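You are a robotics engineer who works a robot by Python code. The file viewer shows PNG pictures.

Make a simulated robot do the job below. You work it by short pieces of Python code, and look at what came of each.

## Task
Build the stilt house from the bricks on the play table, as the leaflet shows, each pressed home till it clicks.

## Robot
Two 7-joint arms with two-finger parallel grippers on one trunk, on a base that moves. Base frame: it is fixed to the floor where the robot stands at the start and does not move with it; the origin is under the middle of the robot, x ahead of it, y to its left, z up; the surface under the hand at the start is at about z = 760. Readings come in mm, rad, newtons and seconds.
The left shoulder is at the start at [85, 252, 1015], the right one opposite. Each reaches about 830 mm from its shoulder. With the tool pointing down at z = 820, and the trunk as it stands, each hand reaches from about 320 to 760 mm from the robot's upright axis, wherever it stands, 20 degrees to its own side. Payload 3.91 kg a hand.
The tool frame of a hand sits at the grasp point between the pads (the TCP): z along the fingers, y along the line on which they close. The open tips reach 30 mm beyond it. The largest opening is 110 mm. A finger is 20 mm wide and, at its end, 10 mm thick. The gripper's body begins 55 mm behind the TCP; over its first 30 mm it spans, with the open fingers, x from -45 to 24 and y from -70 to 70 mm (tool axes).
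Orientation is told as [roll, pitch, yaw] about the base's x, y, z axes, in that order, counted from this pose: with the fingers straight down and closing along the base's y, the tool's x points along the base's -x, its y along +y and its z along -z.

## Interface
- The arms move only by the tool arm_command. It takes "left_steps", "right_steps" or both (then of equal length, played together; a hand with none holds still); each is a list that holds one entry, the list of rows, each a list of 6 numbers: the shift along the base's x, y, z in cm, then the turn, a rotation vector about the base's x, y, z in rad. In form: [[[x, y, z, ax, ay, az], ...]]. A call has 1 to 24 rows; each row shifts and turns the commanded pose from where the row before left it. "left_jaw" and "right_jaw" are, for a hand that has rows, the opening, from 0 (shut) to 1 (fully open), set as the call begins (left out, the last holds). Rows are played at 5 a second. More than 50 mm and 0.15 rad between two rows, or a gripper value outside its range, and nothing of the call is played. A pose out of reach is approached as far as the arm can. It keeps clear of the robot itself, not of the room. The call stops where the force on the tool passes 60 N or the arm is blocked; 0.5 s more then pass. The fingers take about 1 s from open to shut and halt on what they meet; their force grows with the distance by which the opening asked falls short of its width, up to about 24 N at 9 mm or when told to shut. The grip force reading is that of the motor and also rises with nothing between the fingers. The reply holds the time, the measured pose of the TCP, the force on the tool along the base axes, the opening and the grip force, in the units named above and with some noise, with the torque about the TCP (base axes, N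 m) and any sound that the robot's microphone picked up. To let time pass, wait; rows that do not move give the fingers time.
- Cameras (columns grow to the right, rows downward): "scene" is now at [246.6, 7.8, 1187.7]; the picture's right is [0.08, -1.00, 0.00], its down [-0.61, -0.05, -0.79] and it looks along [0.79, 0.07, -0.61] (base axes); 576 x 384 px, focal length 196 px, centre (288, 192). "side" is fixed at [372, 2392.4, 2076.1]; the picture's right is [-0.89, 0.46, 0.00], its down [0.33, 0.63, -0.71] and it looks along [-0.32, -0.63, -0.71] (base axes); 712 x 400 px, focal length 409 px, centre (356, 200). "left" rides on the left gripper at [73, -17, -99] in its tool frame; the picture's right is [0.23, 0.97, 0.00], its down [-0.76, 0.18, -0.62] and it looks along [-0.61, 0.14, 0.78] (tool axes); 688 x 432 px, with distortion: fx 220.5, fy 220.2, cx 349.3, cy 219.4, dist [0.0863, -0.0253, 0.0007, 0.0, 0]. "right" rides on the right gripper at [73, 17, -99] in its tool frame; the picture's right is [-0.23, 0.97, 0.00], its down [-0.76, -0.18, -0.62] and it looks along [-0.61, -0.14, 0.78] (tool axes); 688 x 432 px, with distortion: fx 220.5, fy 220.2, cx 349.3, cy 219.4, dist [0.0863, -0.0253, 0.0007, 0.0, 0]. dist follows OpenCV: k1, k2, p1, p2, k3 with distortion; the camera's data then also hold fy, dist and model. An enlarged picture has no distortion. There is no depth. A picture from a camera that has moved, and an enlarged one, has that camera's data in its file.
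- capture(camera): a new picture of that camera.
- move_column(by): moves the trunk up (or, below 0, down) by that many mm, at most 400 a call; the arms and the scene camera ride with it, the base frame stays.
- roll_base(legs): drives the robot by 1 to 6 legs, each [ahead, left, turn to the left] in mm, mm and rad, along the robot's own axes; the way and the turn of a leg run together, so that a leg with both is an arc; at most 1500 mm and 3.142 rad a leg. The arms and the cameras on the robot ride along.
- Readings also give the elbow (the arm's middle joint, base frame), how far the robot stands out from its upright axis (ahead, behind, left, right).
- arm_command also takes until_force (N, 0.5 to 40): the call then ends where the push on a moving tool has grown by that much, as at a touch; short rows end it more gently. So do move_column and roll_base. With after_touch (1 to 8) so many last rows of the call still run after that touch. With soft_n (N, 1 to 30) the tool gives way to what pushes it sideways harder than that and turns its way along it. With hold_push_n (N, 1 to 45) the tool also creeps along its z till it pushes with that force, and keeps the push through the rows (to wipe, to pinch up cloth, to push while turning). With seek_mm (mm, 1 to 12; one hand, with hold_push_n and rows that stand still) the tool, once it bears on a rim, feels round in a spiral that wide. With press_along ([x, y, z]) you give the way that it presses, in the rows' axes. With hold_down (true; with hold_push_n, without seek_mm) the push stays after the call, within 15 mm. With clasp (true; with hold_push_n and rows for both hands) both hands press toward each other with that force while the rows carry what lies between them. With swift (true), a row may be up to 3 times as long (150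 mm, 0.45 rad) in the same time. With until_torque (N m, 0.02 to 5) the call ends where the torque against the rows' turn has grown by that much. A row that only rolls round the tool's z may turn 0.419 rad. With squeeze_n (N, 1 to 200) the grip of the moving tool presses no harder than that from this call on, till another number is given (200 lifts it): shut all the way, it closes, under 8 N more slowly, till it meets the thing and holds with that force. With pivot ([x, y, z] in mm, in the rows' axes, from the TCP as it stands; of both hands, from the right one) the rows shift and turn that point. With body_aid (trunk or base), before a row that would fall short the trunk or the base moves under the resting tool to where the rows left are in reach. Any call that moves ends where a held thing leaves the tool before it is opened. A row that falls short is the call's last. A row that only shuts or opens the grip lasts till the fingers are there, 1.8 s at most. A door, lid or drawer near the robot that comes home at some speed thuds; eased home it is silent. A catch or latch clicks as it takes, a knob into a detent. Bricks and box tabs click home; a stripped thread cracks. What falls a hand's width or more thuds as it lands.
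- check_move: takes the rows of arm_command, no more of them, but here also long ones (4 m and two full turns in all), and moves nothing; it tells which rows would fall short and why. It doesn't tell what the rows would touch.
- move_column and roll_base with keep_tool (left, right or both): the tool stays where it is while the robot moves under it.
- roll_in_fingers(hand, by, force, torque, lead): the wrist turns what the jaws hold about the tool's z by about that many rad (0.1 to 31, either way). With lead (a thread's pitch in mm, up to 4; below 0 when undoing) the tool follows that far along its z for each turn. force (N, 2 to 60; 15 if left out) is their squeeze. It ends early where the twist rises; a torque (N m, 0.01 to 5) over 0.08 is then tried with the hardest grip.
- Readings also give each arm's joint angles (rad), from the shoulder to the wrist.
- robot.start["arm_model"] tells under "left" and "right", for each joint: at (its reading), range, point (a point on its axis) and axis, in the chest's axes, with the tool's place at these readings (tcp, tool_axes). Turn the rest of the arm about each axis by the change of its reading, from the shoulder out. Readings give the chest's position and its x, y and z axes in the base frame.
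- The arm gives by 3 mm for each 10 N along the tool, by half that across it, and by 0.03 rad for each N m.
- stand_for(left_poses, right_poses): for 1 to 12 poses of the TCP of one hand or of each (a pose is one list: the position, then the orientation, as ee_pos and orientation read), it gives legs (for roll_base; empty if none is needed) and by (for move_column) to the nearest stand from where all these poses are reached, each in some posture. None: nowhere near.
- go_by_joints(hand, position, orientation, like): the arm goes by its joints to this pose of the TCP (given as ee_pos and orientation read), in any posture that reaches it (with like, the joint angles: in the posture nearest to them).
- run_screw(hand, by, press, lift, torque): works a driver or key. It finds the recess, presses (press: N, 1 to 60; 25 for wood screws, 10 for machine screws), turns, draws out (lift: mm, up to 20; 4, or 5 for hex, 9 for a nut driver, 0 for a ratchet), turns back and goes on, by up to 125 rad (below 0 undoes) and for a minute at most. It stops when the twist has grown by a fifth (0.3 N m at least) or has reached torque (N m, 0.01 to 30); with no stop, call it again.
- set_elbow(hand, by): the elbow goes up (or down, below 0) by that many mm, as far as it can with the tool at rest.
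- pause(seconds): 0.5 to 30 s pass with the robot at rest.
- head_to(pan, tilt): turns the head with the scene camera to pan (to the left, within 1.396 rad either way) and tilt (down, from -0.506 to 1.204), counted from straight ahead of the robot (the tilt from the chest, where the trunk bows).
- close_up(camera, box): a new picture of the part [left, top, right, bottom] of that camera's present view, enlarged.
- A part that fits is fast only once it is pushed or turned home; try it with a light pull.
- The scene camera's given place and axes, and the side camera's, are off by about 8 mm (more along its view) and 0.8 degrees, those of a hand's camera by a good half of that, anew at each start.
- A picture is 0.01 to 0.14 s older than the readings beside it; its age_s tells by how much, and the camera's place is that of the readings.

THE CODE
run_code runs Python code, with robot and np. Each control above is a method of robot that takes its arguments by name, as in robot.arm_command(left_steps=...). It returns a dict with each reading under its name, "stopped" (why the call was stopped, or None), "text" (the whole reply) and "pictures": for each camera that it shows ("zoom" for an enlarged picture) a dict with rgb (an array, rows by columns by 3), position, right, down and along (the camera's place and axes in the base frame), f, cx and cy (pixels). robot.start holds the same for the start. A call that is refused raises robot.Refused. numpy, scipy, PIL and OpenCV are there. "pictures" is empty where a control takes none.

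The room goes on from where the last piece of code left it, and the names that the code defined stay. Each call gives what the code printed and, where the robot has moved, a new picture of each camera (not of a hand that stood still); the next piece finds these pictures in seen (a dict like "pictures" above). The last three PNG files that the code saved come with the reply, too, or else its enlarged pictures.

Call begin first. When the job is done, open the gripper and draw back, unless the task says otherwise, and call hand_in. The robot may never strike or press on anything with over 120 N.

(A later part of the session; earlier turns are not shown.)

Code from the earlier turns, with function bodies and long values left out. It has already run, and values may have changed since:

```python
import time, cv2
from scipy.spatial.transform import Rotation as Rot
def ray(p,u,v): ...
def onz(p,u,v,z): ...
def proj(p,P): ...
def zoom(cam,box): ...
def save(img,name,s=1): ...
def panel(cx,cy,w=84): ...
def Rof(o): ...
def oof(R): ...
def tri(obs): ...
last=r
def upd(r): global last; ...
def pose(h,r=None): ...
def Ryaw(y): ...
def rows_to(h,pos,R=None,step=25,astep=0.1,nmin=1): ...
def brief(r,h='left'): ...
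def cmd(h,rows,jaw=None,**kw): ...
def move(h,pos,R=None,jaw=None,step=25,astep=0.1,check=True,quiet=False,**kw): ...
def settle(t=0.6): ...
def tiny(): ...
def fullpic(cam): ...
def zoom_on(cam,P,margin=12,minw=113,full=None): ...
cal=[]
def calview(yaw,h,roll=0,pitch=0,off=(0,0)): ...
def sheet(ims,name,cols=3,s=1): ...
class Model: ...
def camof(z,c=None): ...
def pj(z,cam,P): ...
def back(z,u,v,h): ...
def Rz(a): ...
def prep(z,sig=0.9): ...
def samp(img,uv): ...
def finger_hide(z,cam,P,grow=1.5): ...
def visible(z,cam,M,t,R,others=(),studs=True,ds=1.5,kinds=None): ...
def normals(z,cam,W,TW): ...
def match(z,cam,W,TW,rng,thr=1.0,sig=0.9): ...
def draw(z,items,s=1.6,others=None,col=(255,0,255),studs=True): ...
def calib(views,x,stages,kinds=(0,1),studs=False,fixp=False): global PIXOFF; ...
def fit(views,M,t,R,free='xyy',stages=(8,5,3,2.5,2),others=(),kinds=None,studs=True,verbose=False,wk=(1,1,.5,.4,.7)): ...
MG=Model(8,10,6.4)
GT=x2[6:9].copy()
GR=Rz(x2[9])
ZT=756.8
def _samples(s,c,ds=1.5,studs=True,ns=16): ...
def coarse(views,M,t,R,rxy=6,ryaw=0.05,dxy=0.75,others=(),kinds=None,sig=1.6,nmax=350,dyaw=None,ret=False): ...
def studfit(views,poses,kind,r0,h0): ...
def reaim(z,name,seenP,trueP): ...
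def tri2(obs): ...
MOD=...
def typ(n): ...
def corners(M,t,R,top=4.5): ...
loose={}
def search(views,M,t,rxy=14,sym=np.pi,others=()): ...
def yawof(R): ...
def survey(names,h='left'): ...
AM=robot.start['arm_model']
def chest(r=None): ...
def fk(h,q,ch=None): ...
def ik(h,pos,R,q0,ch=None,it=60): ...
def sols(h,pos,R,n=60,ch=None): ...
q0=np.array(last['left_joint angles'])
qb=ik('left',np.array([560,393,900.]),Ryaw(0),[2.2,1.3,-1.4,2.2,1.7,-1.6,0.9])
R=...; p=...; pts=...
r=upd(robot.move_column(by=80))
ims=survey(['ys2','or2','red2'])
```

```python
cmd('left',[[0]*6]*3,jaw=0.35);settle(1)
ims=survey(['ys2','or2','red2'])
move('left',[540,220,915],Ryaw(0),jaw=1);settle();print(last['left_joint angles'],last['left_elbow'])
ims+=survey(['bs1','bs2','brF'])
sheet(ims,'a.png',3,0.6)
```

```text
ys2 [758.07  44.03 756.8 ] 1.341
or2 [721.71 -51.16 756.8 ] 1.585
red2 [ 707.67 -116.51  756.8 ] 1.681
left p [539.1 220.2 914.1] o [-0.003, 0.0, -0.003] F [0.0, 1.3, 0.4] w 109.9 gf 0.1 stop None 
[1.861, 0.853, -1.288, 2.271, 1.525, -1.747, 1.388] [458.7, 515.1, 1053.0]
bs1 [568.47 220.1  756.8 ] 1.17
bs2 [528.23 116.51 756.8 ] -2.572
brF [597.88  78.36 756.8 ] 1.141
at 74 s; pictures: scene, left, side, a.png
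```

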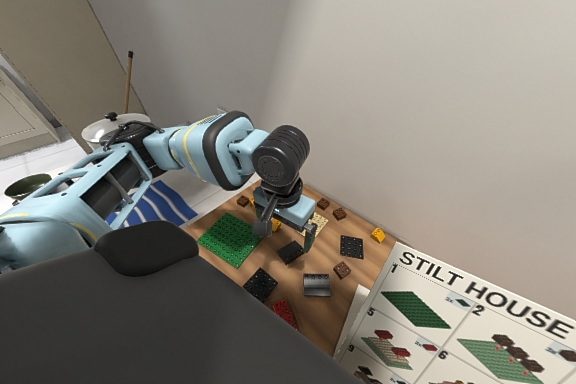

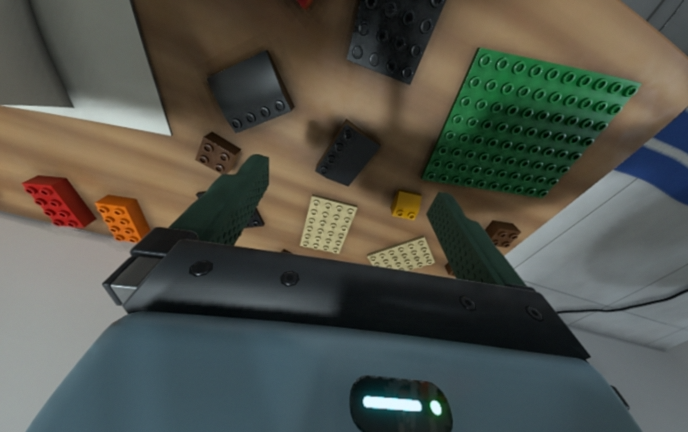

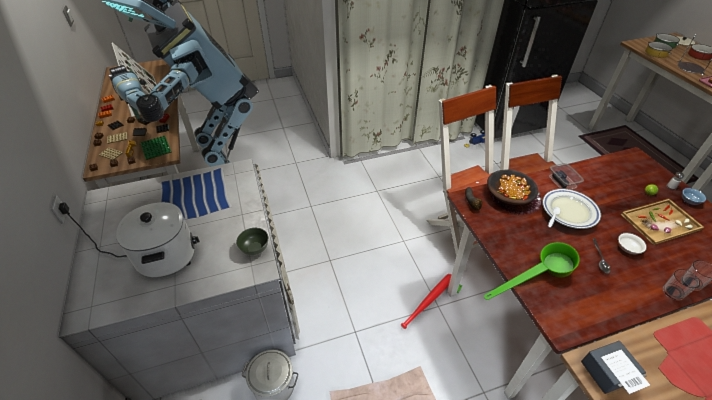

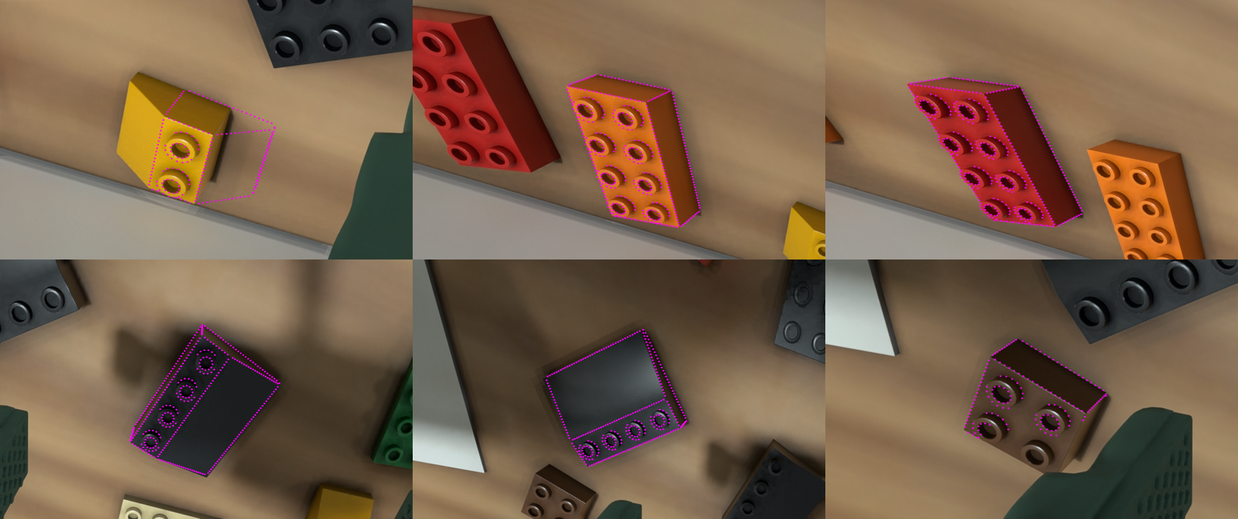

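```python
loose['ys2']=(MOD['ys'],np.array([754.4,28.4,ZT]),Rz(-1.80))
class Group:
    def __init__(s,parts): s.parts=parts;s.a=64;s.b=80
    def samples(s,c,ds=1.5,studs=True):
        o=[]
        for M,t,R in s.parts:
            P,T,K=M.samples((c-t)@R,ds,studs);o.append((P@R.T+t,T@R.T,K))
        return np.vstack([a[0] for a in o]),np.vstack([a[1] for a in o]),np.concatenate([a[2] for a in o])
    def hides(s,c,P):
        h=np.zeros(len(P),bool)
        for M,t,R in s.parts:
            i=np.where(~h)[0];h[i]=M.hides((c-t)@R,(P[i]-t)@R)
        return h
built=[(MG,np.zeros(3),np.eye(3))]
def wrap(a): return (a+np.pi)%(2*np.pi)-np.pi
def tyaw(R): return float(oof(R)[2])
H='left'
def go(pos,R=None,jaw=None,t=0.8,**kw):
    r=move(H,pos,R,jaw,quiet=True,**kw)
    if r['stopped']: raise RuntimeError('stopped: '+str(r['stopped']))
    return settle(t)
def goyaw(pos,yaw,jaw=None,**kw):
    # turn by the explicit signed angle (may be more than pi)
    q7=last[H+'_joint angles'][6];p,R=pose(H);d=yaw-curyaw()
    if abs(d)>2.5:
        go((p+pos)/2,Rz(d/2)@R,jaw,t=0.5,**kw)
    return go(pos,Ryaw(yaw),jaw,**kw)
def curyaw():
    y=tyaw(pose(H)[1]);return y-2*np.pi if y>2.4 else y
def JAW(w): return min(1,max(0,w/110))
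def look_loose(n,rxy=4,ryaw=0.04,free='xyy'):
    M,t,R=loose[n];z=zoom_on(H,corners(M,t,R),margin=10)
    t,R=coarse([z],M,t,R,rxy,ryaw);t,R=fit([z],M,t,R,free,stages=(5,3,2.5),verbose=True)
    loose[n]=(M,t,R);return z
def intool(t,R):
    p,Rt=pose(H);return (t-p)@Rt,Rt.T@R
def grip_pose(n,gyaw,tip,off=(0,0),pitch=0):
    # gyaw: tool yaw relative to the brick's yaw; tip: fingertip height over the brick's underside; off: offset in the brick's frame
    M,t,R=loose[n];Rt=Rz(yawof(R)+gyaw)@Rof([0,pitch,0])
    return t+R@[off[0],off[1],tip]-Rt@[0,0,30],Rt
def show_fingers(im,z,s):
    tp,tR=z['tp'],z['tR'];w=z['w']/2
    for sg in(1,-1):
        q=pj(z,camof(z),np.array([tp+tR@v for v in [(10,sg*w,30),(-10,sg*w,30),(-10,sg*(w+10),30),(10,sg*(w+10),30),(10,sg*w,30)]]))
        cv2.polylines(im,[(q*s).astype(np.int32)],False,(255,255,0),1,cv2.LINE_AA)
    return im
go([600,380,900],Ryaw(0.8))
p,Rt=grip_pose('brE',np.pi/2,6.5)
go(p+[0,0,50],Rt,JAW(52));z=look_loose('brE')
p,Rt=grip_pose('brE',np.pi/2,6.5)
go(p+[0,0,22],Rt);z2=look_loose('brE')
print(intool(*loose['brE'][1:])[0],pose(H)[0],p,last['left_joint angles'])
sheet([show_fingers(draw(k,[loose['brE']],1.0),k,1) for k in (z,z2)],'a.png',2)
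```

```text
fit [635.11 459.89 756.8 ] [0.   0.   0.03] n 249 med px 0.54
fit [634.89 460.26 756.8 ] [0.   0.   0.03] n 255 med px 0.41
[-0.49 -0.14 60.5 ] [634.7 459.7 817.3] [635.11 459.89 793.3 ] [1.686, 1.216, -1.325, 1.738, 1.408, -1.457, 2.112]
at 82 s; pictures: scene, left, side, a.png
```

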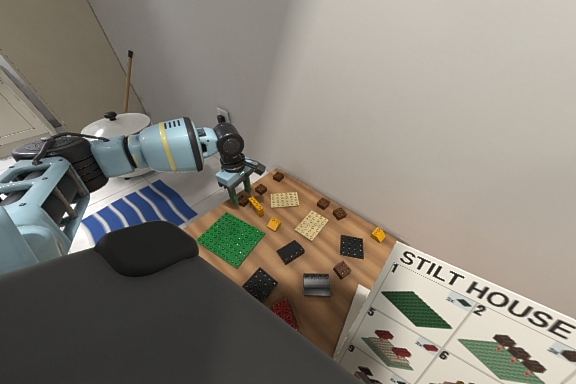

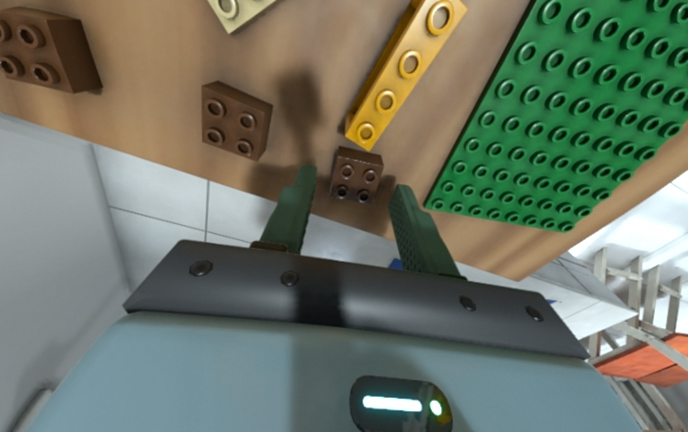

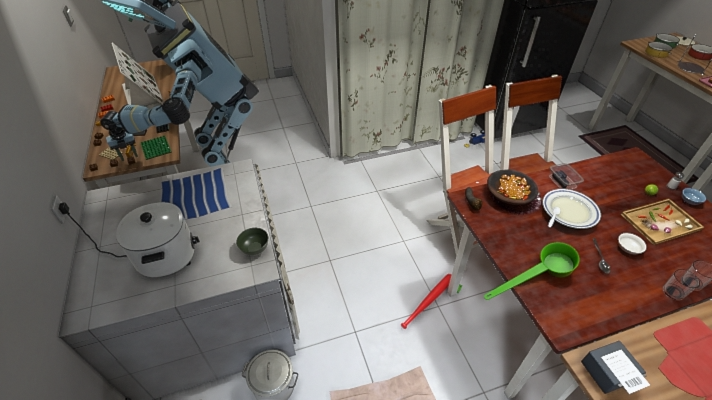

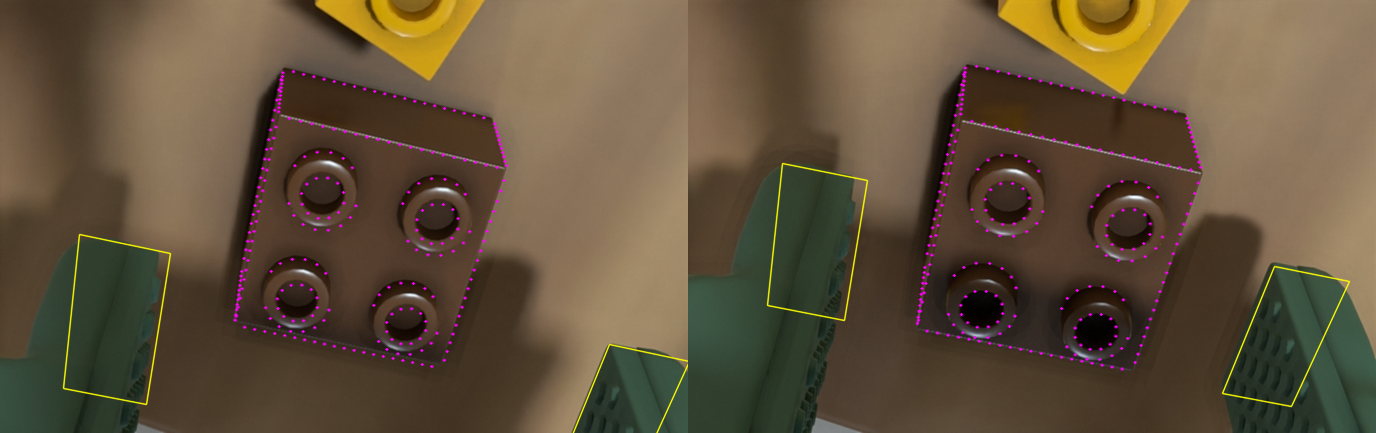

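```python
def refine(pos,R=None,tol=0.5,n=3,atol=0.004):
    for i in range(n):
        p,Rc=pose(H);a=0 if R is None else np.linalg.norm(Rot.from_matrix(R@Rc.T).as_rotvec())
        if np.linalg.norm(pos-p)<tol and a<atol: break
        r=cmd(H,rows_to(H,pos,R));settle(0.6)
    return pose(H)[0]-pos
p,Rt=grip_pose('brE',np.pi/2,6.5)
go(p,Rt,step=8,until_force=6);print(pose(H)[0]-p);print(refine(p,Rt))
z=look_loose('brE',2,0.02);print('before',intool(*loose['brE'][1:])[0])
r=cmd(H,[[0]*6]*2,jaw=0,squeeze_n=200);brief(r);r=settle(1.0);brief(r)
held=dict(n='brE',M=loose['brE'][0]);held['t'],held['R']=intool(*loose['brE'][1:])
def look_held(free='all',rxy=2,ryaw=0.03,z=None,others=()):
    M=held['M'];p,Rt=pose(H);t=p+Rt@held['t'];R=Rt@held['R']
    z=z or zoom_on(H,corners(M,t,R),margin=8)
    if rxy: t,R=coarse([z],M,t,R,rxy,ryaw,dxy=0.5,others=others)
    t,R=fit([z],M,t,R,'xyzy',stages=(5,3),others=others)
    if free=='all': t,R=fit([z],M,t,R,'all',stages=(3,2.5),others=others)
    a,b=intool(t,R);print('held',a,Rot.from_matrix(R).as_euler('xyz').round(4).tolist())
    return z,t,R
z1,t,R=look_held('xyzy');z1,t,R=look_held()
go(pose(H)[0]+[0,0,60]);brief(last)
z2,t,R=look_held('xyzy');z2,t,R=look_held()
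save(show_fingers(draw(z2,[(held['M'],t,R)],1.5),z2,1.5),'a.png')
```

```text
[-0.59  0.14  0.1 ]
[ 0.31  1.14 -2.3 ]
fit [635.98 459.82 756.8 ] [0.   0.   0.03] n 243 med px 0.42
before [ 1.6  -0.88 34.2 ]
left p [635.1 461.  791.1] o [-0.003, -0.004, 1.6] F [-0.3, -0.7, -1.0] w 30.8 gf 23.4 stop None 
left p [635.1 461.1 791.1] o [-0.003, -0.004, 1.6] F [0.2, -0.5, 0.0] w 30.8 gf 23.8 stop None 
held [ 1.02  0.52 34.32] [0.0, 0.0, 0.0417]
held [ 0.83  0.53 34.53] [0.004, -0.0055, 0.0366]
left p [634.7 460.  851.4] o [-0.003, -0.004, 1.6] F [0.0, -0.4, 0.2] w 30.8 gf 24.0 stop None 
held [ 1.15  0.91 35.74] [0.0, 0.0, 0.0402]
held [ 1.09  0.98 35.86] [-0.0001, 0.0017, 0.0402]
at 91 s; pictures: scene, left, side, a.png
```

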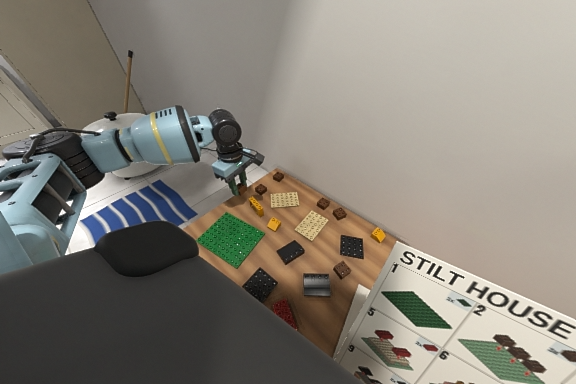

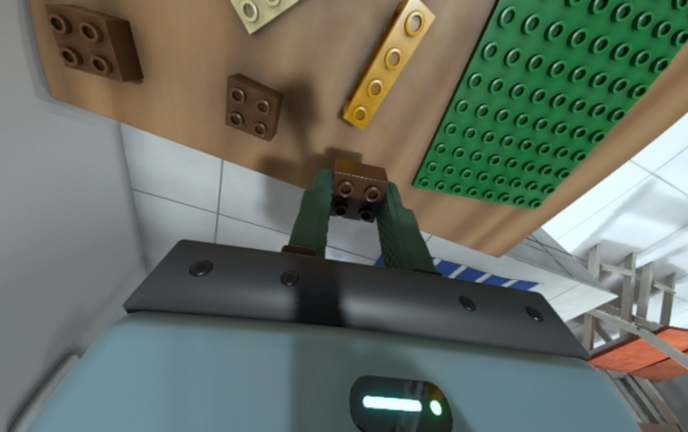

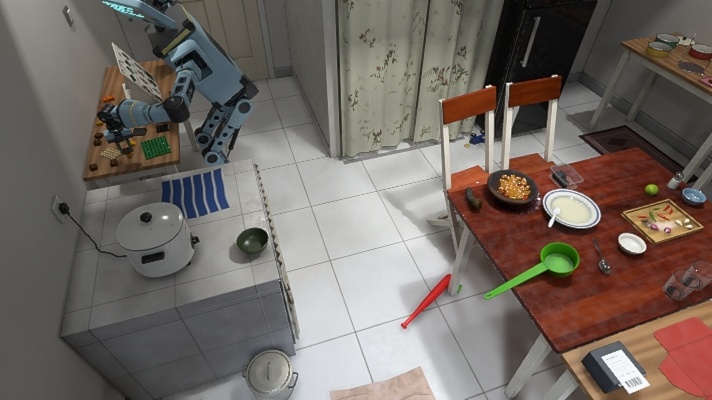

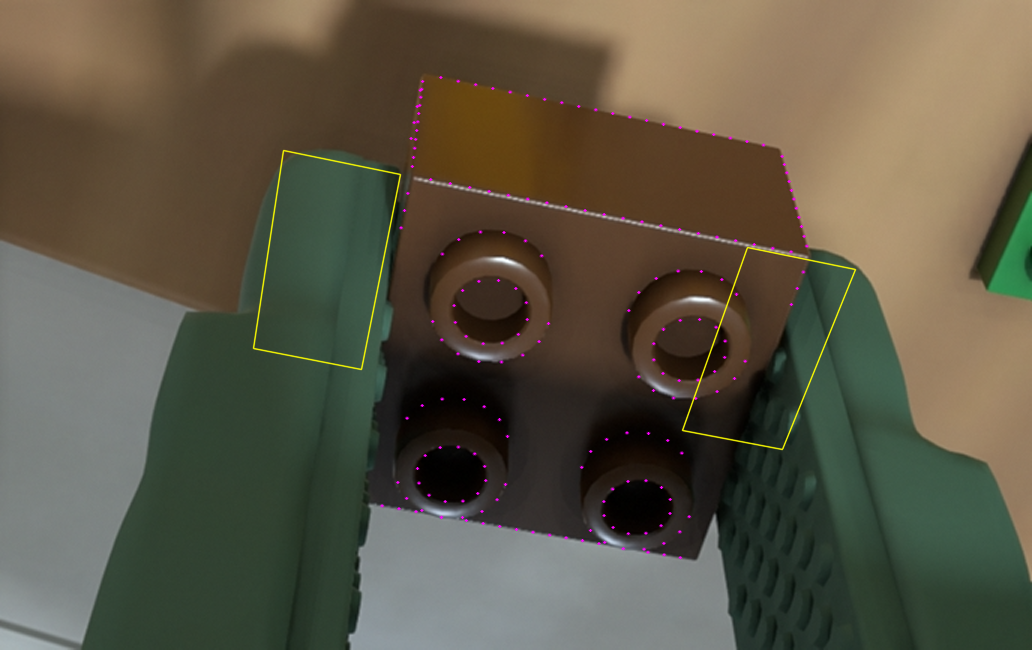

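```python
for k in cal+[z,z1,z2]: print((k['position']-k['tp'])@k['tR'],end='')
print()
go([545,440,850],Ryaw(np.pi/2+0.04))
p0=pose(H)[0];print(p0)
def step(d,n=1,pad=0):
    a=pose(H)[0];r=cmd(H,[[d[0]/10/n,d[1]/10/n,d[2]/10/n,0,0,0]]*n+[[0]*6]*pad);b=pose(H)[0];settle(0.6);c=pose(H)[0];settle(1.0);e=pose(H)[0]
    print(d,'->',b-a,c-a,e-a,last[H+'_orientation'],last['chest position'])
for d in ([0,0,0],[0.5,0,0],[0.5,0,0],[-0.5,0,0],[0,0.5,0],[0,-0.5,0],[0,0,-0.5],[0,0,0.5],[0,0,0],[0,0,-3],[0,0,-3],[1,0,0],[0,1,0],[0,0,0]): step(d)
tiny()
```

```text
[ 74.   -17.9  -99.27][ 72.1  -17.3  -99.37][ 73.82 -16.6  -99.05][ 74.36 -17.53 -98.04][ 74.57 -17.06 -97.89][ 72.51 -17.7  -98.83][ 71.5  -19.01 -99.66][ 71.51 -16.76 -99.73][ 74.35 -17.45 -97.17][ 73.81 -16.7  -97.73][ 74.14 -17.62 -99.77][ 73.91 -16.74 -99.65][ 74.21 -16.63 -98.85]
[543.9 440.2 851.2]
[0, 0, 0] -> [0. 0. 0.] [ 0.  -0.1  0. ] [0. 0. 0.] [0.005, 0.001, 1.608] [204.0, 30.1, 1106.6]
[0.5, 0, 0] -> [0.1 0.5 0.6] [0.1 0.3 0.7] [0.1 0.4 0.7] [0.005, 0.001, 1.608] [204.0, 30.2, 1106.6]
[0.5, 0, 0] -> [ 2.6 -0.4  0.8] [ 2.5 -0.6  0.7] [ 2.5 -0.6  0.7] [0.005, 0.001, 1.608] [204.0, 30.1, 1106.6]
[-0.5, 0, 0] -> [-0.6  1.1 -0.8] [-0.7  1.1 -0.9] [-0.6  1.  -0.8] [0.005, 0.001, 1.608] [204.0, 30.1, 1106.6]
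[0, 0.5, 0] -> [0. 0. 0.] [-0.1  0.   0. ] [-0.1  0.   0. ] [0.005, 0.001, 1.608] [204.0, 30.1, 1106.6]
[0, -0.5, 0] -> [0. 0. 0.] [0. 0. 0.] [0. 0. 0.] [0.005, 0.001, 1.608] [204.0, 30.1, 1106.6]
[0, 0, -0.5] -> [-0.7  1.  -0.6] [-0.9  1.  -0.6] [-0.9  1.  -0.6] [0.005, 0.001, 1.608] [204.0, 30.1, 1106.6]
[0, 0, 0.5] -> [0. 0. 0.] [0. 0. 0.] [0. 0. 0.] [0.005, 0.001, 1.608] [204.0, 30.1, 1106.6]
[0, 0, 0] -> [0. 0. 0.] [0. 0. 0.] [0. 0. 0.] [0.005, 0.001, 1.608] [204.0, 30.1, 1106.6]
[0, 0, -3] -> [-0.2 -0.5 -3.7] [-0.3 -0.6 -3.7] [-0.3 -0.6 -3.7] [0.005, 0.001, 1.608] [204.0, 30.1, 1106.6]
[0, 0, -3] -> [-0.5 -0.9 -1.6] [-0.7 -0.9 -1.6] [-0.7 -0.8 -1.6] [0.005, 0.001, 1.608] [204.0, 30.1, 1106.6]
[1, 0, 0] -> [ 2.8  0.  -1.7] [ 2.9  0.  -1.6] [ 2.8  0.1 -1.6] [0.005, 0.001, 1.608] [204.0, 30.2, 1106.6]
[0, 1, 0] -> [0.  1.4 2. ] [-0.1  1.4  2. ] [0.  1.3 2. ] [0.005, 0.001, 1.608] [204.0, 30.2, 1106.6]
[0, 0, 0] -> [0. 0. 0.] [0. 0. 0.] [0.  0.1 0. ] [0.005, 0.001, 1.608] [204.0, 30.1, 1106.6]
at 122 s; pictures: scene, left, side, t.png
```

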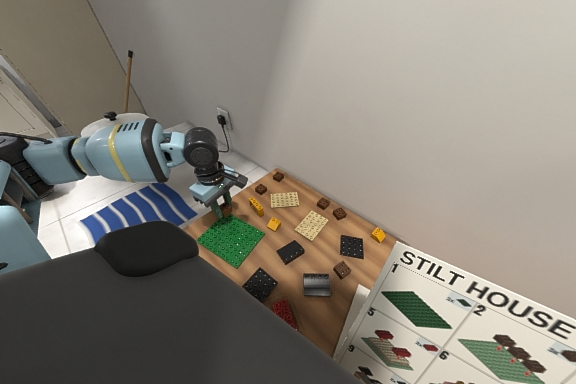

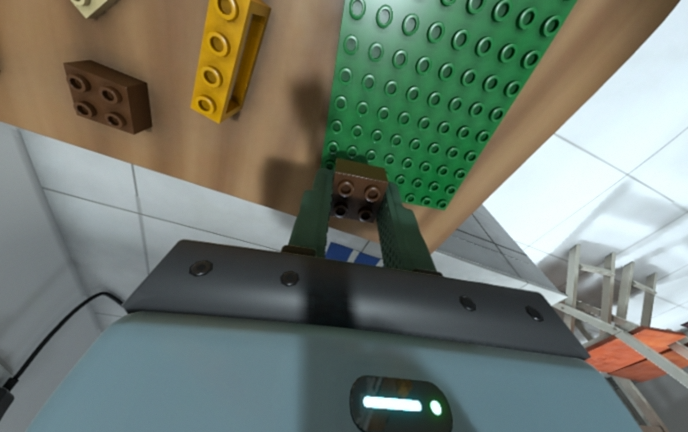

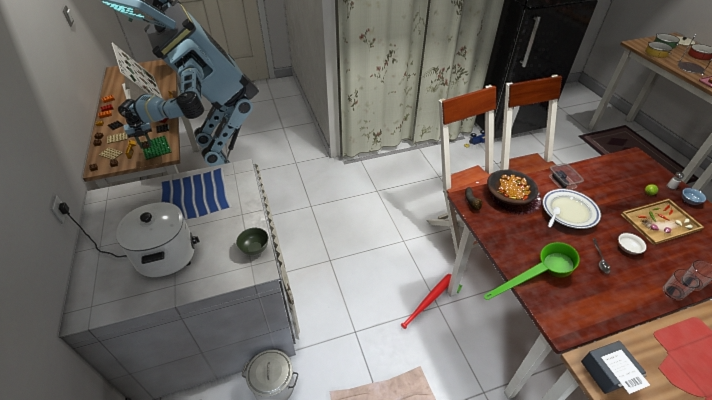

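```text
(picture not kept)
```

```python
Rs=Rot.from_matrix([k['tR'].T@np.c_[k['right'],k['down'],k['along']] for k in cal+[z,z1,z2]]);Rm=Rs.mean()
print(((Rs*Rm.inv()).as_rotvec()*1000).std(0),Rm.as_matrix().round(4))
CAMT={'left':(np.array([73.,-17,-99]),Rm.as_matrix())}
def toolcam(z):
    if z.get('cam') in CAMT:
        ct,cR=CAMT[z['cam']];z.setdefault('pos0',z['position'])
        z['position']=z['tp']+z['tR']@ct;Rc=z['tR']@cR;z['right'],z['down'],z['along']=Rc.T
    return z
_zo=zoom_on
def zoom_on(*a,**k): return toolcam(_zo(*a,**k))
def platerel():
    z=zoom_on(H,corners(MG,GT,GR),margin=0)
    p,Rt=pose(H);hb=[(held['M'],p+Rt@held['t'],Rt@held['R'])]
    t,R=coarse([z],MG,GT,GR,3,0.0,others=hb);t,R=fit([z],MG,t,R,'xyzy',stages=(4,3,2),others=hb)
    return z['tp']-t,z
a,z=platerel()
for d in ([0.5,0,0],[0.5,0,0],[-0.5,0,0],[0,0.5,0],[0,-0.5,0],[0,0,-0.5],[0,0,-3],[1,0,0],[0,-1,0],[-0.3,0.3,0],[0,0,-10]):
    pa=pose(H)[0];cmd(H,[[d[0]/10,d[1]/10,d[2]/10,0,0,0]]);settle(0.6);b,z=platerel();print(d,'seen',b-a,'read',pose(H)[0]-pa,'plate',z['tp']-b);a=b
tiny()
```

```text
[1.1  1.11 0.92] [[ 0.23 -0.76 -0.61]
 [ 0.97  0.18  0.14]
 [ 0.   -0.62  0.78]]
[0.5, 0, 0] seen [-0.02 -0.02  0.  ] read [ 0.  -0.1  0. ] plate [510.74 394.34 759.02]
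[0.5, 0, 0] seen [ 1.52 -0.28 -0.02] read [ 0.9  0.5 -1.8] plate [510.13 395.12 757.23]
[-0.5, 0, 0] seen [-1.47  0.33 -0.99] read [-1.6 -1.3 -1.4] plate [510.   393.49 756.83]
[0, 0.5, 0] seen [ 0.05 -0.1  -0.02] read [ 0.  -0.1  0. ] plate [509.95 393.49 756.84]
[0, -0.5, 0] seen [ 0.07 -0.13  1.24] read [1.  0.7 3.3] plate [510.88 394.32 758.9 ]
[0, 0, -0.5] seen [ 0.54 -0.71 -1.24] read [-0.8 -0.4 -2.5] plate [509.53 394.63 757.64]
[0, 0, -3] seen [-0.01  0.03 -2.5 ] read [ 0.5 -1.2 -2.7] plate [510.04 393.4  757.45]
[1, 0, 0] seen [0.88 0.48 0.1 ] read [ 2.5  1.4 -0.1] plate [511.67 394.32 757.25]
[0, -1, 0] seen [-0.07 -0.8  -1.11] read [-0.5 -0.6 -1.3] plate [511.24 394.52 757.06]
[-0.3, 0.3, 0] seen [-0.01  0.09  0.04] read [0.  0.  0.1] plate [511.25 394.43 757.12]
[0, 0, -10] seen [ -0.88  -0.56 -10.02] read [-1.5  0.4 -9.3] plate [510.62 395.39 757.85]
at 133 s; pictures: scene, left, side, t.png
```

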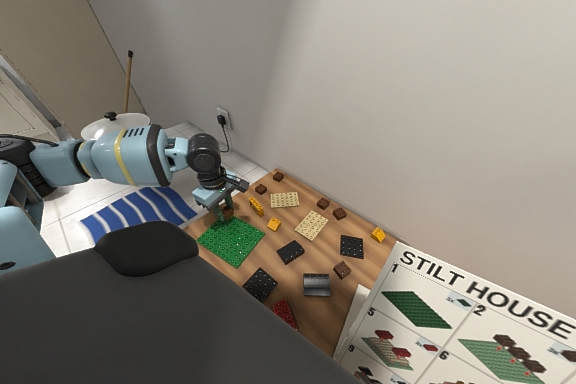

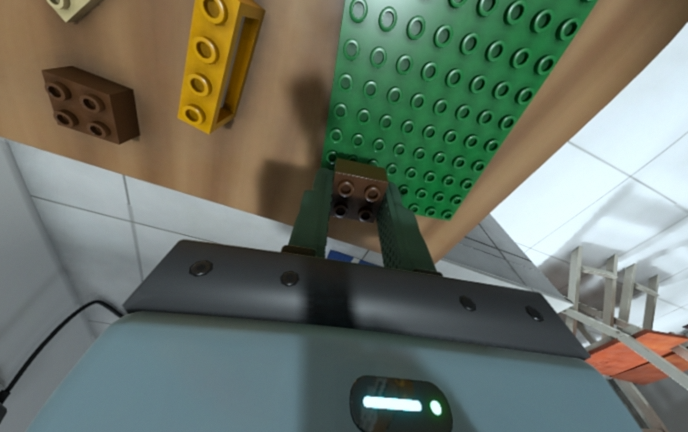

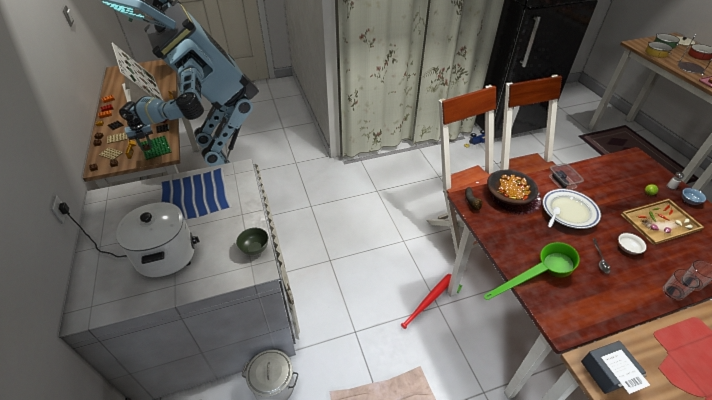

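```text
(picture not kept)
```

```python
GT=np.array([510.6,394.2,757.4]);ZT=757.2
def heldw():
    p,Rt=pose(H);return held['M'],p+Rt@held['t'],Rt@held['R']
def set_held(**k):
    z,t,R=look_held(**k);held['t'],held['R']=intool(t,R);return z
def look_house(rxy=2.5,ryaw=0.0,free='xyzy',hold=True,around=None,rad=60):
    global GT,GR
    G=Group(built)
    if around is None: P=np.vstack([corners(M,GT+GR@t,GR@R) for M,t,R in built])
    else:
        P=np.array([np.clip(around+[a,b,0],[-64,-80,0],[64,80,200]) for a in(-rad,rad) for b in(-rad,rad)]);P=np.vstack([P,P*[1,1,0.5]])@GR.T+GT
    z=zoom_on(H,P,margin=3);hb=[heldw()] if hold and held else []
    t,R=coarse([z],G,GT,GR,rxy,ryaw,others=hb,nmax=600);t,R=fit([z],G,t,R,free,stages=(4,3,2),others=hb)
    GT,GR=t,R;return z
def relerr(tg,sym):
    # tg=(local position, local yaw); returns shift and rotation that bring the held brick onto its seat
    M,t,R=heldw();T=GT+GR@tg[0];RT=GR@Rz(tg[1])
    k=round(wrap(yawof(R)-yawof(RT))/sym);RT=RT@Rz(k*sym)
    return T-t,Rot.from_matrix(RT@R.T).as_rotvec()
def nudge(d,w=(0,0,0),about=None,**kw):
    p,Rt=pose(H);d=np.array(d,float);w=np.array(w,float)
    if about is not None: d=d+(about+Rot.from_rotvec(w).apply(p-about))-p
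    n=int(max(1,np.ceil(np.linalg.norm(d)/kw.pop('step',20)),np.ceil(np.linalg.norm(w)/0.08)))
    r=cmd(H,[list(map(float,np.r_[d/10/n,w/n]))]*n,**kw);return r
def align(tg,sym,gap,tol=0.45,atol=0.006,n=10,ztol=1.3):
    for i in range(n):
        z=look_house(around=tg[0]);d,w=relerr(tg,sym)
        print(' err',d,w.round(4).tolist())
        if np.linalg.norm(d[:2])<tol and abs(d[2]+gap)<ztol and abs(w[2])<atol and np.linalg.norm(w[:2])<0.012: break
        if i==n-1: print(' not converged');break
        d[2]+=gap
        if abs(d[2])<ztol*0.6: d[2]=0
        if np.linalg.norm(w[:2])<0.006: w[:2]=0
        if abs(w[2])<atol/2: w[2]=0
        r=nudge(d*(1 if np.linalg.norm(d)>1.5 else 0.8),w,about=heldw()[1],until_force=5);
        if r['stopped']: brief(r);raise RuntimeError('touch in align')
        settle(0.6)
    return z
def show(z,name='a.png',s=1.4,hold=True):
    save(draw(z,[(Group(built),GT,GR)]+([heldw()] if hold and held else []),s),name)
set_held()
tg=(np.array([32.,48,6.4]),0)
z=align(tg,np.pi/2,20,tol=1.5,n=4)
z=align(tg,np.pi/2,7.5)
show(z)
```

```text
held [-0.05  0.61 35.76] [-0.0091, 0.0114, 0.0476]
 err [ -5.84   3.45 -30.35] [0.0096, -0.0109, -0.0067]
 err [  0.12  -0.23 -20.69] [-0.0019, 0.0037, -0.0072]
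 err [  0.07  -0.18 -20.74] [-0.0019, 0.0047, 0.0018]
 err [  0.07  -0.18 -20.74] [-0.0019, 0.0047, 0.0018]
 err [-1.32 -0.33 -7.83] [-0.0019, 0.0047, 0.0013]
 err [-0.46  0.15 -7.79] [-0.0019, 0.0047, 0.0011]
 err [ 0.97 -0.16 -7.72] [-0.0019, 0.0047, 0.0014]
 err [-0.54  0.17 -7.79] [-0.0019, 0.0047, 0.0014]
 err [ 0.05 -0.76 -8.79] [-0.0019, 0.0047, 0.0012]
 err [ 0.91  0.64 -7.25] [-0.0019, 0.0047, 0.0015]
 err [ 0.01  0.03 -7.29] [-0.0019, 0.0047, 0.0014]
at 144 s; pictures: scene, left, side, a.png
```

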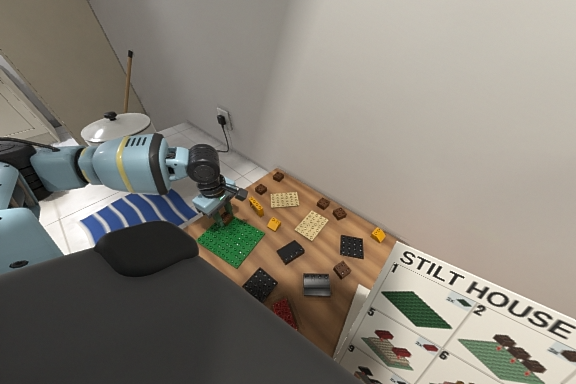

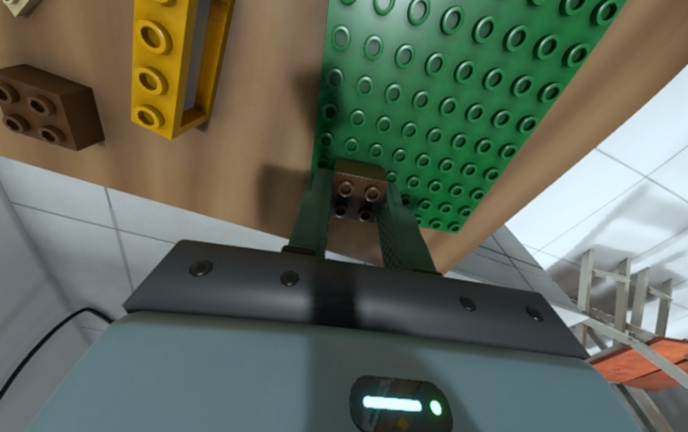

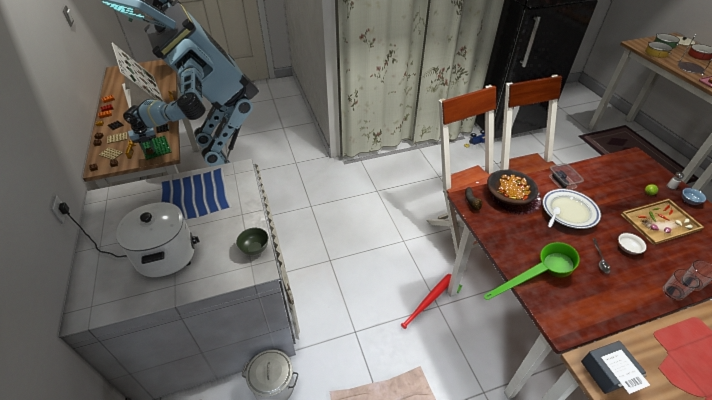

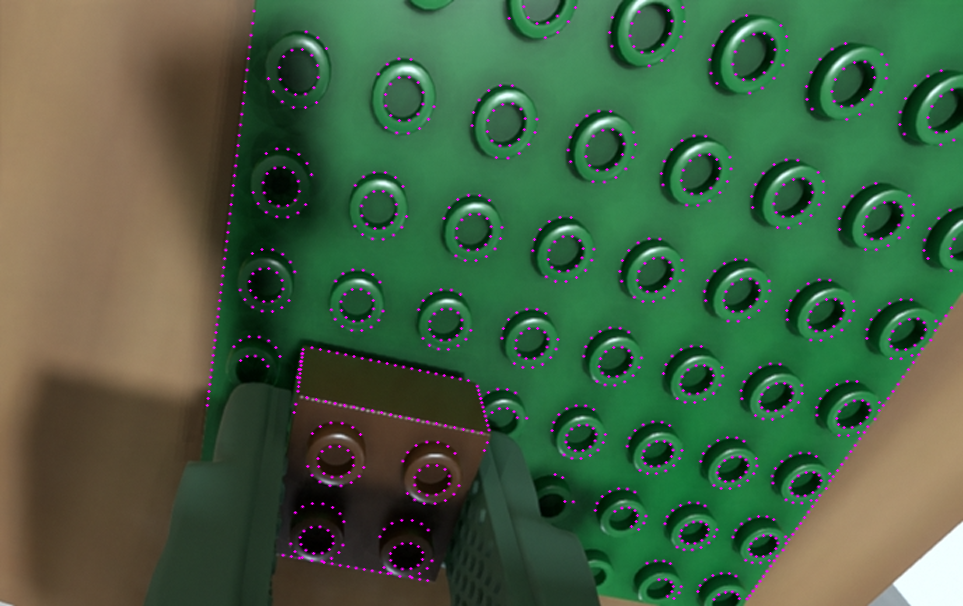

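```python
def status(tg,sym,free='xyzy'):
    z1=set_held(free=free,rxy=1.5,ryaw=0.0) if free=='all' else None
    if z1 is None:
        z1,t,R=look_held('xyzy',1.5,0.0);held['t'],held['R']=intool(t,R)
    z=look_house(around=tg[0]);d,w=relerr(tg,sym);print(' now',d,w.round(4).tolist(),'F',last.get(H+'_mean force',last[H+'_force']),'M',last[H+'_moment']);return z,d,w
r=nudge([0,0,-9],step=1,until_force=4);brief(r);settle(0.5)
z,d,w=status(tg,np.pi/2);show(z,s=1)
```

```text
left p [540.6 443.1 803.2] o [-0.011, -0.01, 1.599] F [0.9, -0.4, -0.1] w 30.8 gf 23.6 stop stopped in row 7 (left hand): the force on the tool changed by as much as was asked; the commanded pose now lies on the row's line, as far along as the tool got ["stopped in row 7 (left hand): the force on the tool changed by as much as was asked; the commanded pose now lies on the row's line, as far along as the tool got"]
held [-0.08  0.61 35.83] [0.0017, -0.0048, 0.0386]
 now [ 0.1   0.26 -3.05] [-0.0019, 0.0047, 0.0014] F [0.2, 0.17, 0.54] M [-0.01, -0.05, -0.04]
at 147 s; pictures: scene, left, side, a.png
```

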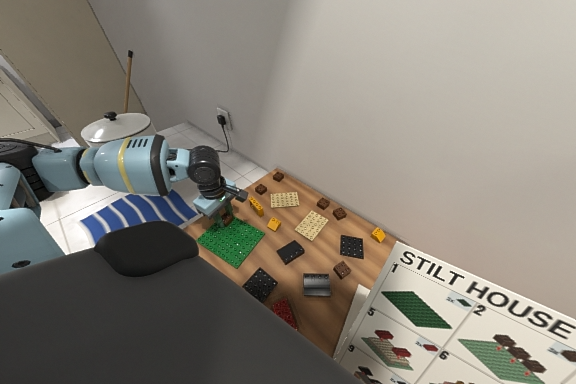

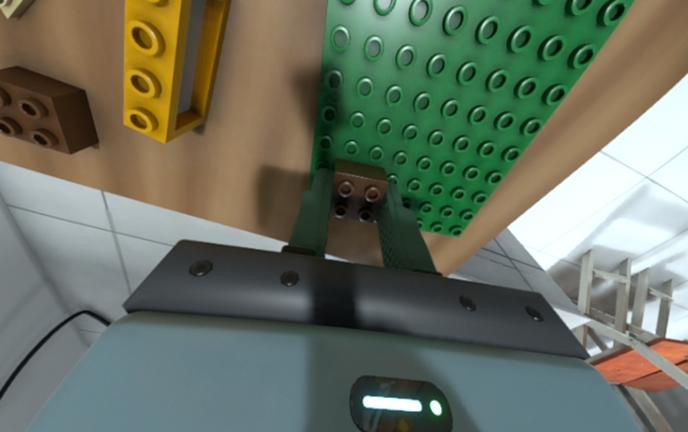

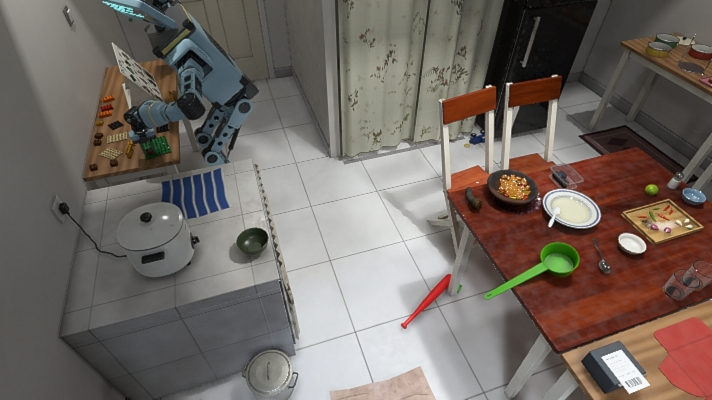

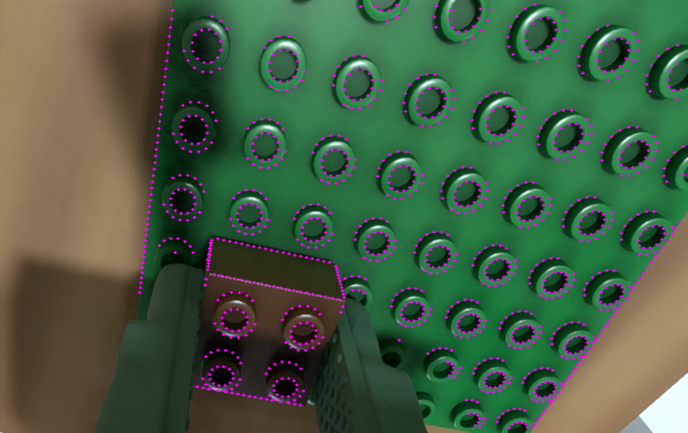

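```python
for i in range(8):
    r=cmd(H,[[0,0,-0.12,0,0,0],[0]*6,[0]*6,[0]*6]);brief(r)
    if 'click' in r['text'] or r[H+'_force'][2]>25: break
settle(0.5);z,d,w=status(tg,np.pi/2);show(z,s=1)
```

```text
left p [540.6 443.2 803.2] o [-0.011, -0.012, 1.599] F [-0.7, -0.5, 3.0] w 30.8 gf 24.1 stop None 
left p [540.6 443.1 803.2] o [-0.008, -0.012, 1.599] F [-1.1, 0.2, 6.8] w 30.8 gf 24.0 stop None 
left p [540.7 443.  803.1] o [-0.011, -0.013, 1.6] F [-1.8, 2.1, 9.6] w 30.8 gf 24.4 stop None 
left p [540.7 442.9 803.1] o [-0.01, -0.013, 1.599] F [-1.1, 0.8, 10.5] w 30.8 gf 23.5 stop None 
left p [540.8 442.9 803.1] o [-0.012, -0.013, 1.599] F [-1.8, 1.2, 13.7] w 30.8 gf 23.9 stop None 
left p [540.8 442.9 803.1] o [-0.012, -0.013, 1.599] F [-1.7, 1.6, 16.2] w 30.8 gf 24.1 stop None 
left p [540.8 442.9 803.1] o [-0.009, -0.014, 1.6] F [-3.6, 1.5, 18.4] w 30.8 gf 23.8 stop None 
left p [540.9 442.8 803.1] o [-0.009, -0.016, 1.6] F [-2.9, 0.0, 19.3] w 30.8 gf 23.9 stop None 
held [-0.06  0.62 35.77] [0.0077, -0.0048, 0.0393]
 now [-0.03  0.29 -2.85] [-0.0079, 0.0045, 0.0004] F [-2.95, 1.36, 20.39] M [0.16, 0.16, 0.0]
at 154 s; pictures: scene, side, a.png
```

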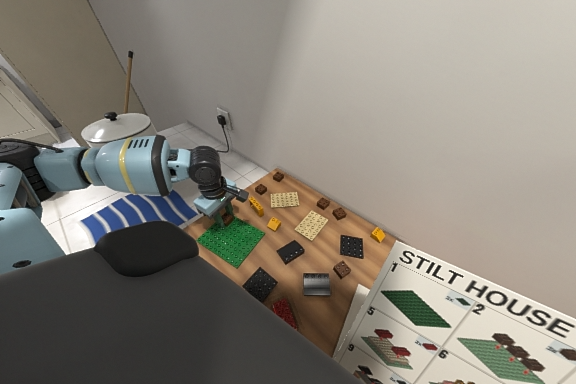

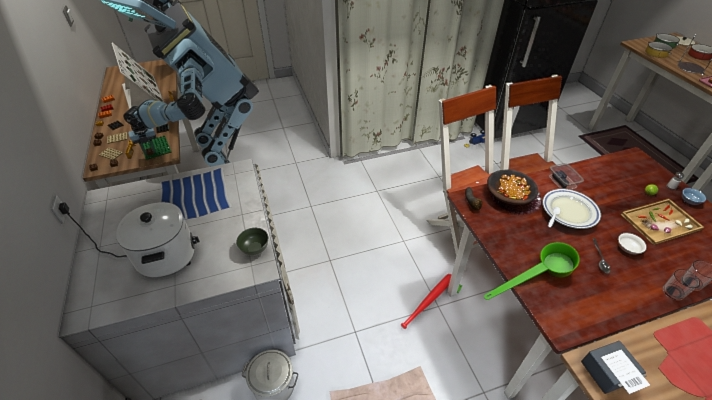

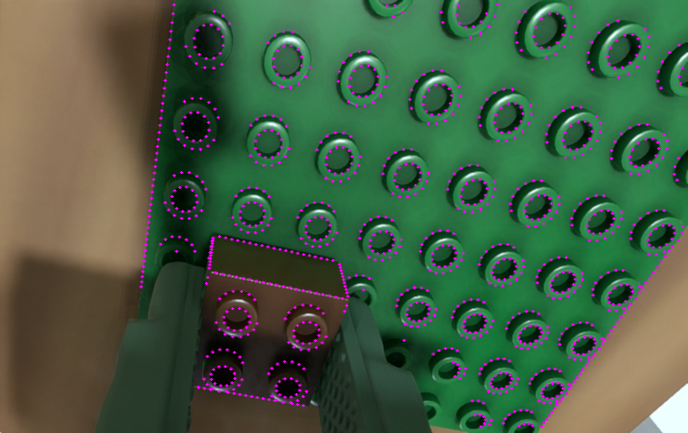

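```python
for i in range(8):
    r=cmd(H,[[0,0,-0.12,0,0,0],[0]*6,[0]*6,[0]*6]);brief(r)
    if 'click' in r['text'] or r[H+'_force'][2]>34: break
settle(0.5);z,d,w=status(tg,np.pi/2);tiny()
```

```text
left p [540.9 442.8 803.1] o [-0.011, -0.014, 1.6] F [-3.6, 1.2, 22.6] w 30.8 gf 24.0 stop None 
left p [541.  442.8 803. ] o [-0.014, -0.014, 1.6] F [-4.7, 1.4, 24.8] w 30.8 gf 24.0 stop None 
left p [541.1 443.5 802.6] o [-0.015, -0.013, 1.6] F [-3.4, 1.8, 26.1] w 30.8 gf 23.7 stop None 
left p [540.6 442.8 801.1] o [-0.015, -0.012, 1.599] F [-4.6, 1.8, 27.1] w 30.8 gf 23.8 stop None 
left p [540.6 442.8 801. ] o [-0.013, -0.012, 1.599] F [-4.1, 1.6, 28.4] w 30.8 gf 24.2 stop None 
left p [540.7 442.8 800.9] o [-0.011, -0.012, 1.599] F [-5.4, 2.6, 33.6] w 30.8 gf 24.0 stop None 
left p [540.7 442.8 800.9] o [-0.011, -0.012, 1.599] F [-3.9, 1.2, 35.3] w 30.8 gf 24.1 stop None 
held [-0.1   0.64 33.58] [0.0017, -0.0048, 0.0371]
 now [-0.17  0.54 -3.05] [-0.0019, 0.0047, 0.0027] F [-4.81, 2.59, 36.04] M [-0.02, 0.43, -0.07]
at 161 s; pictures: scene, side, t.png
```

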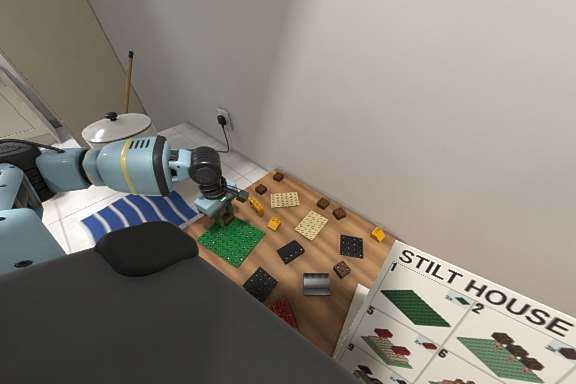

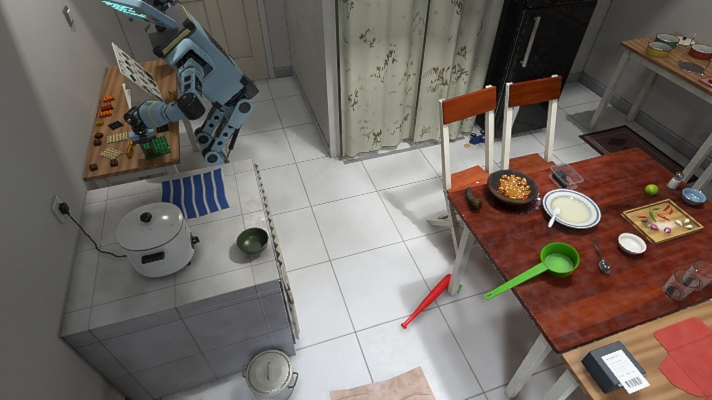

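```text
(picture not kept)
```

```python
for i in range(8):
    f=last[H+'_force'][2]
    if f<4: break
    r=cmd(H,[[0,0,min(0.5,max(0.1,(f-2)*0.035)),0,0,0],[0]*6,[0]*6,[0]*6]);brief(r)
settle(0.5);z,d,w=status(tg,np.pi/2)
z1=zoom_on(H,corners(*heldw()),margin=12)
zs=zoom_on('scene',corners(*heldw()),margin=3,minw=70)
save(z1['rgb'],'a.png',1.5);save(zs['rgb'],'b.png',1.5)
```

```text
left p [540.7 442.8 800.9] o [-0.011, -0.01, 1.599] F [-2.4, 0.9, 25.1] w 30.8 gf 24.1 stop None 
left p [540.7 442.8 800.9] o [-0.009, -0.011, 1.598] F [-1.6, 0.6, 13.6] w 30.8 gf 24.1 stop None 
left p [541.7 443.  800.3] o [-0.009, -0.01, 1.598] F [-0.1, 0.7, 4.1] w 30.8 gf 23.9 stop None 
left p [541.7 443.  800.3] o [-0.009, -0.01, 1.598] F [0.1, 0.5, 2.9] w 30.8 gf 23.9 stop None 
held [-0.04  0.62 33.49] [0.0017, -0.0028, 0.0361]
 now [-0.14  0.57 -3.06] [-0.0018, 0.0027, 0.0028] F [0.26, 0.28, 2.72] M [0.02, 0.05, -0.01]
at 165 s; pictures: scene, side, a.png, b.png
```

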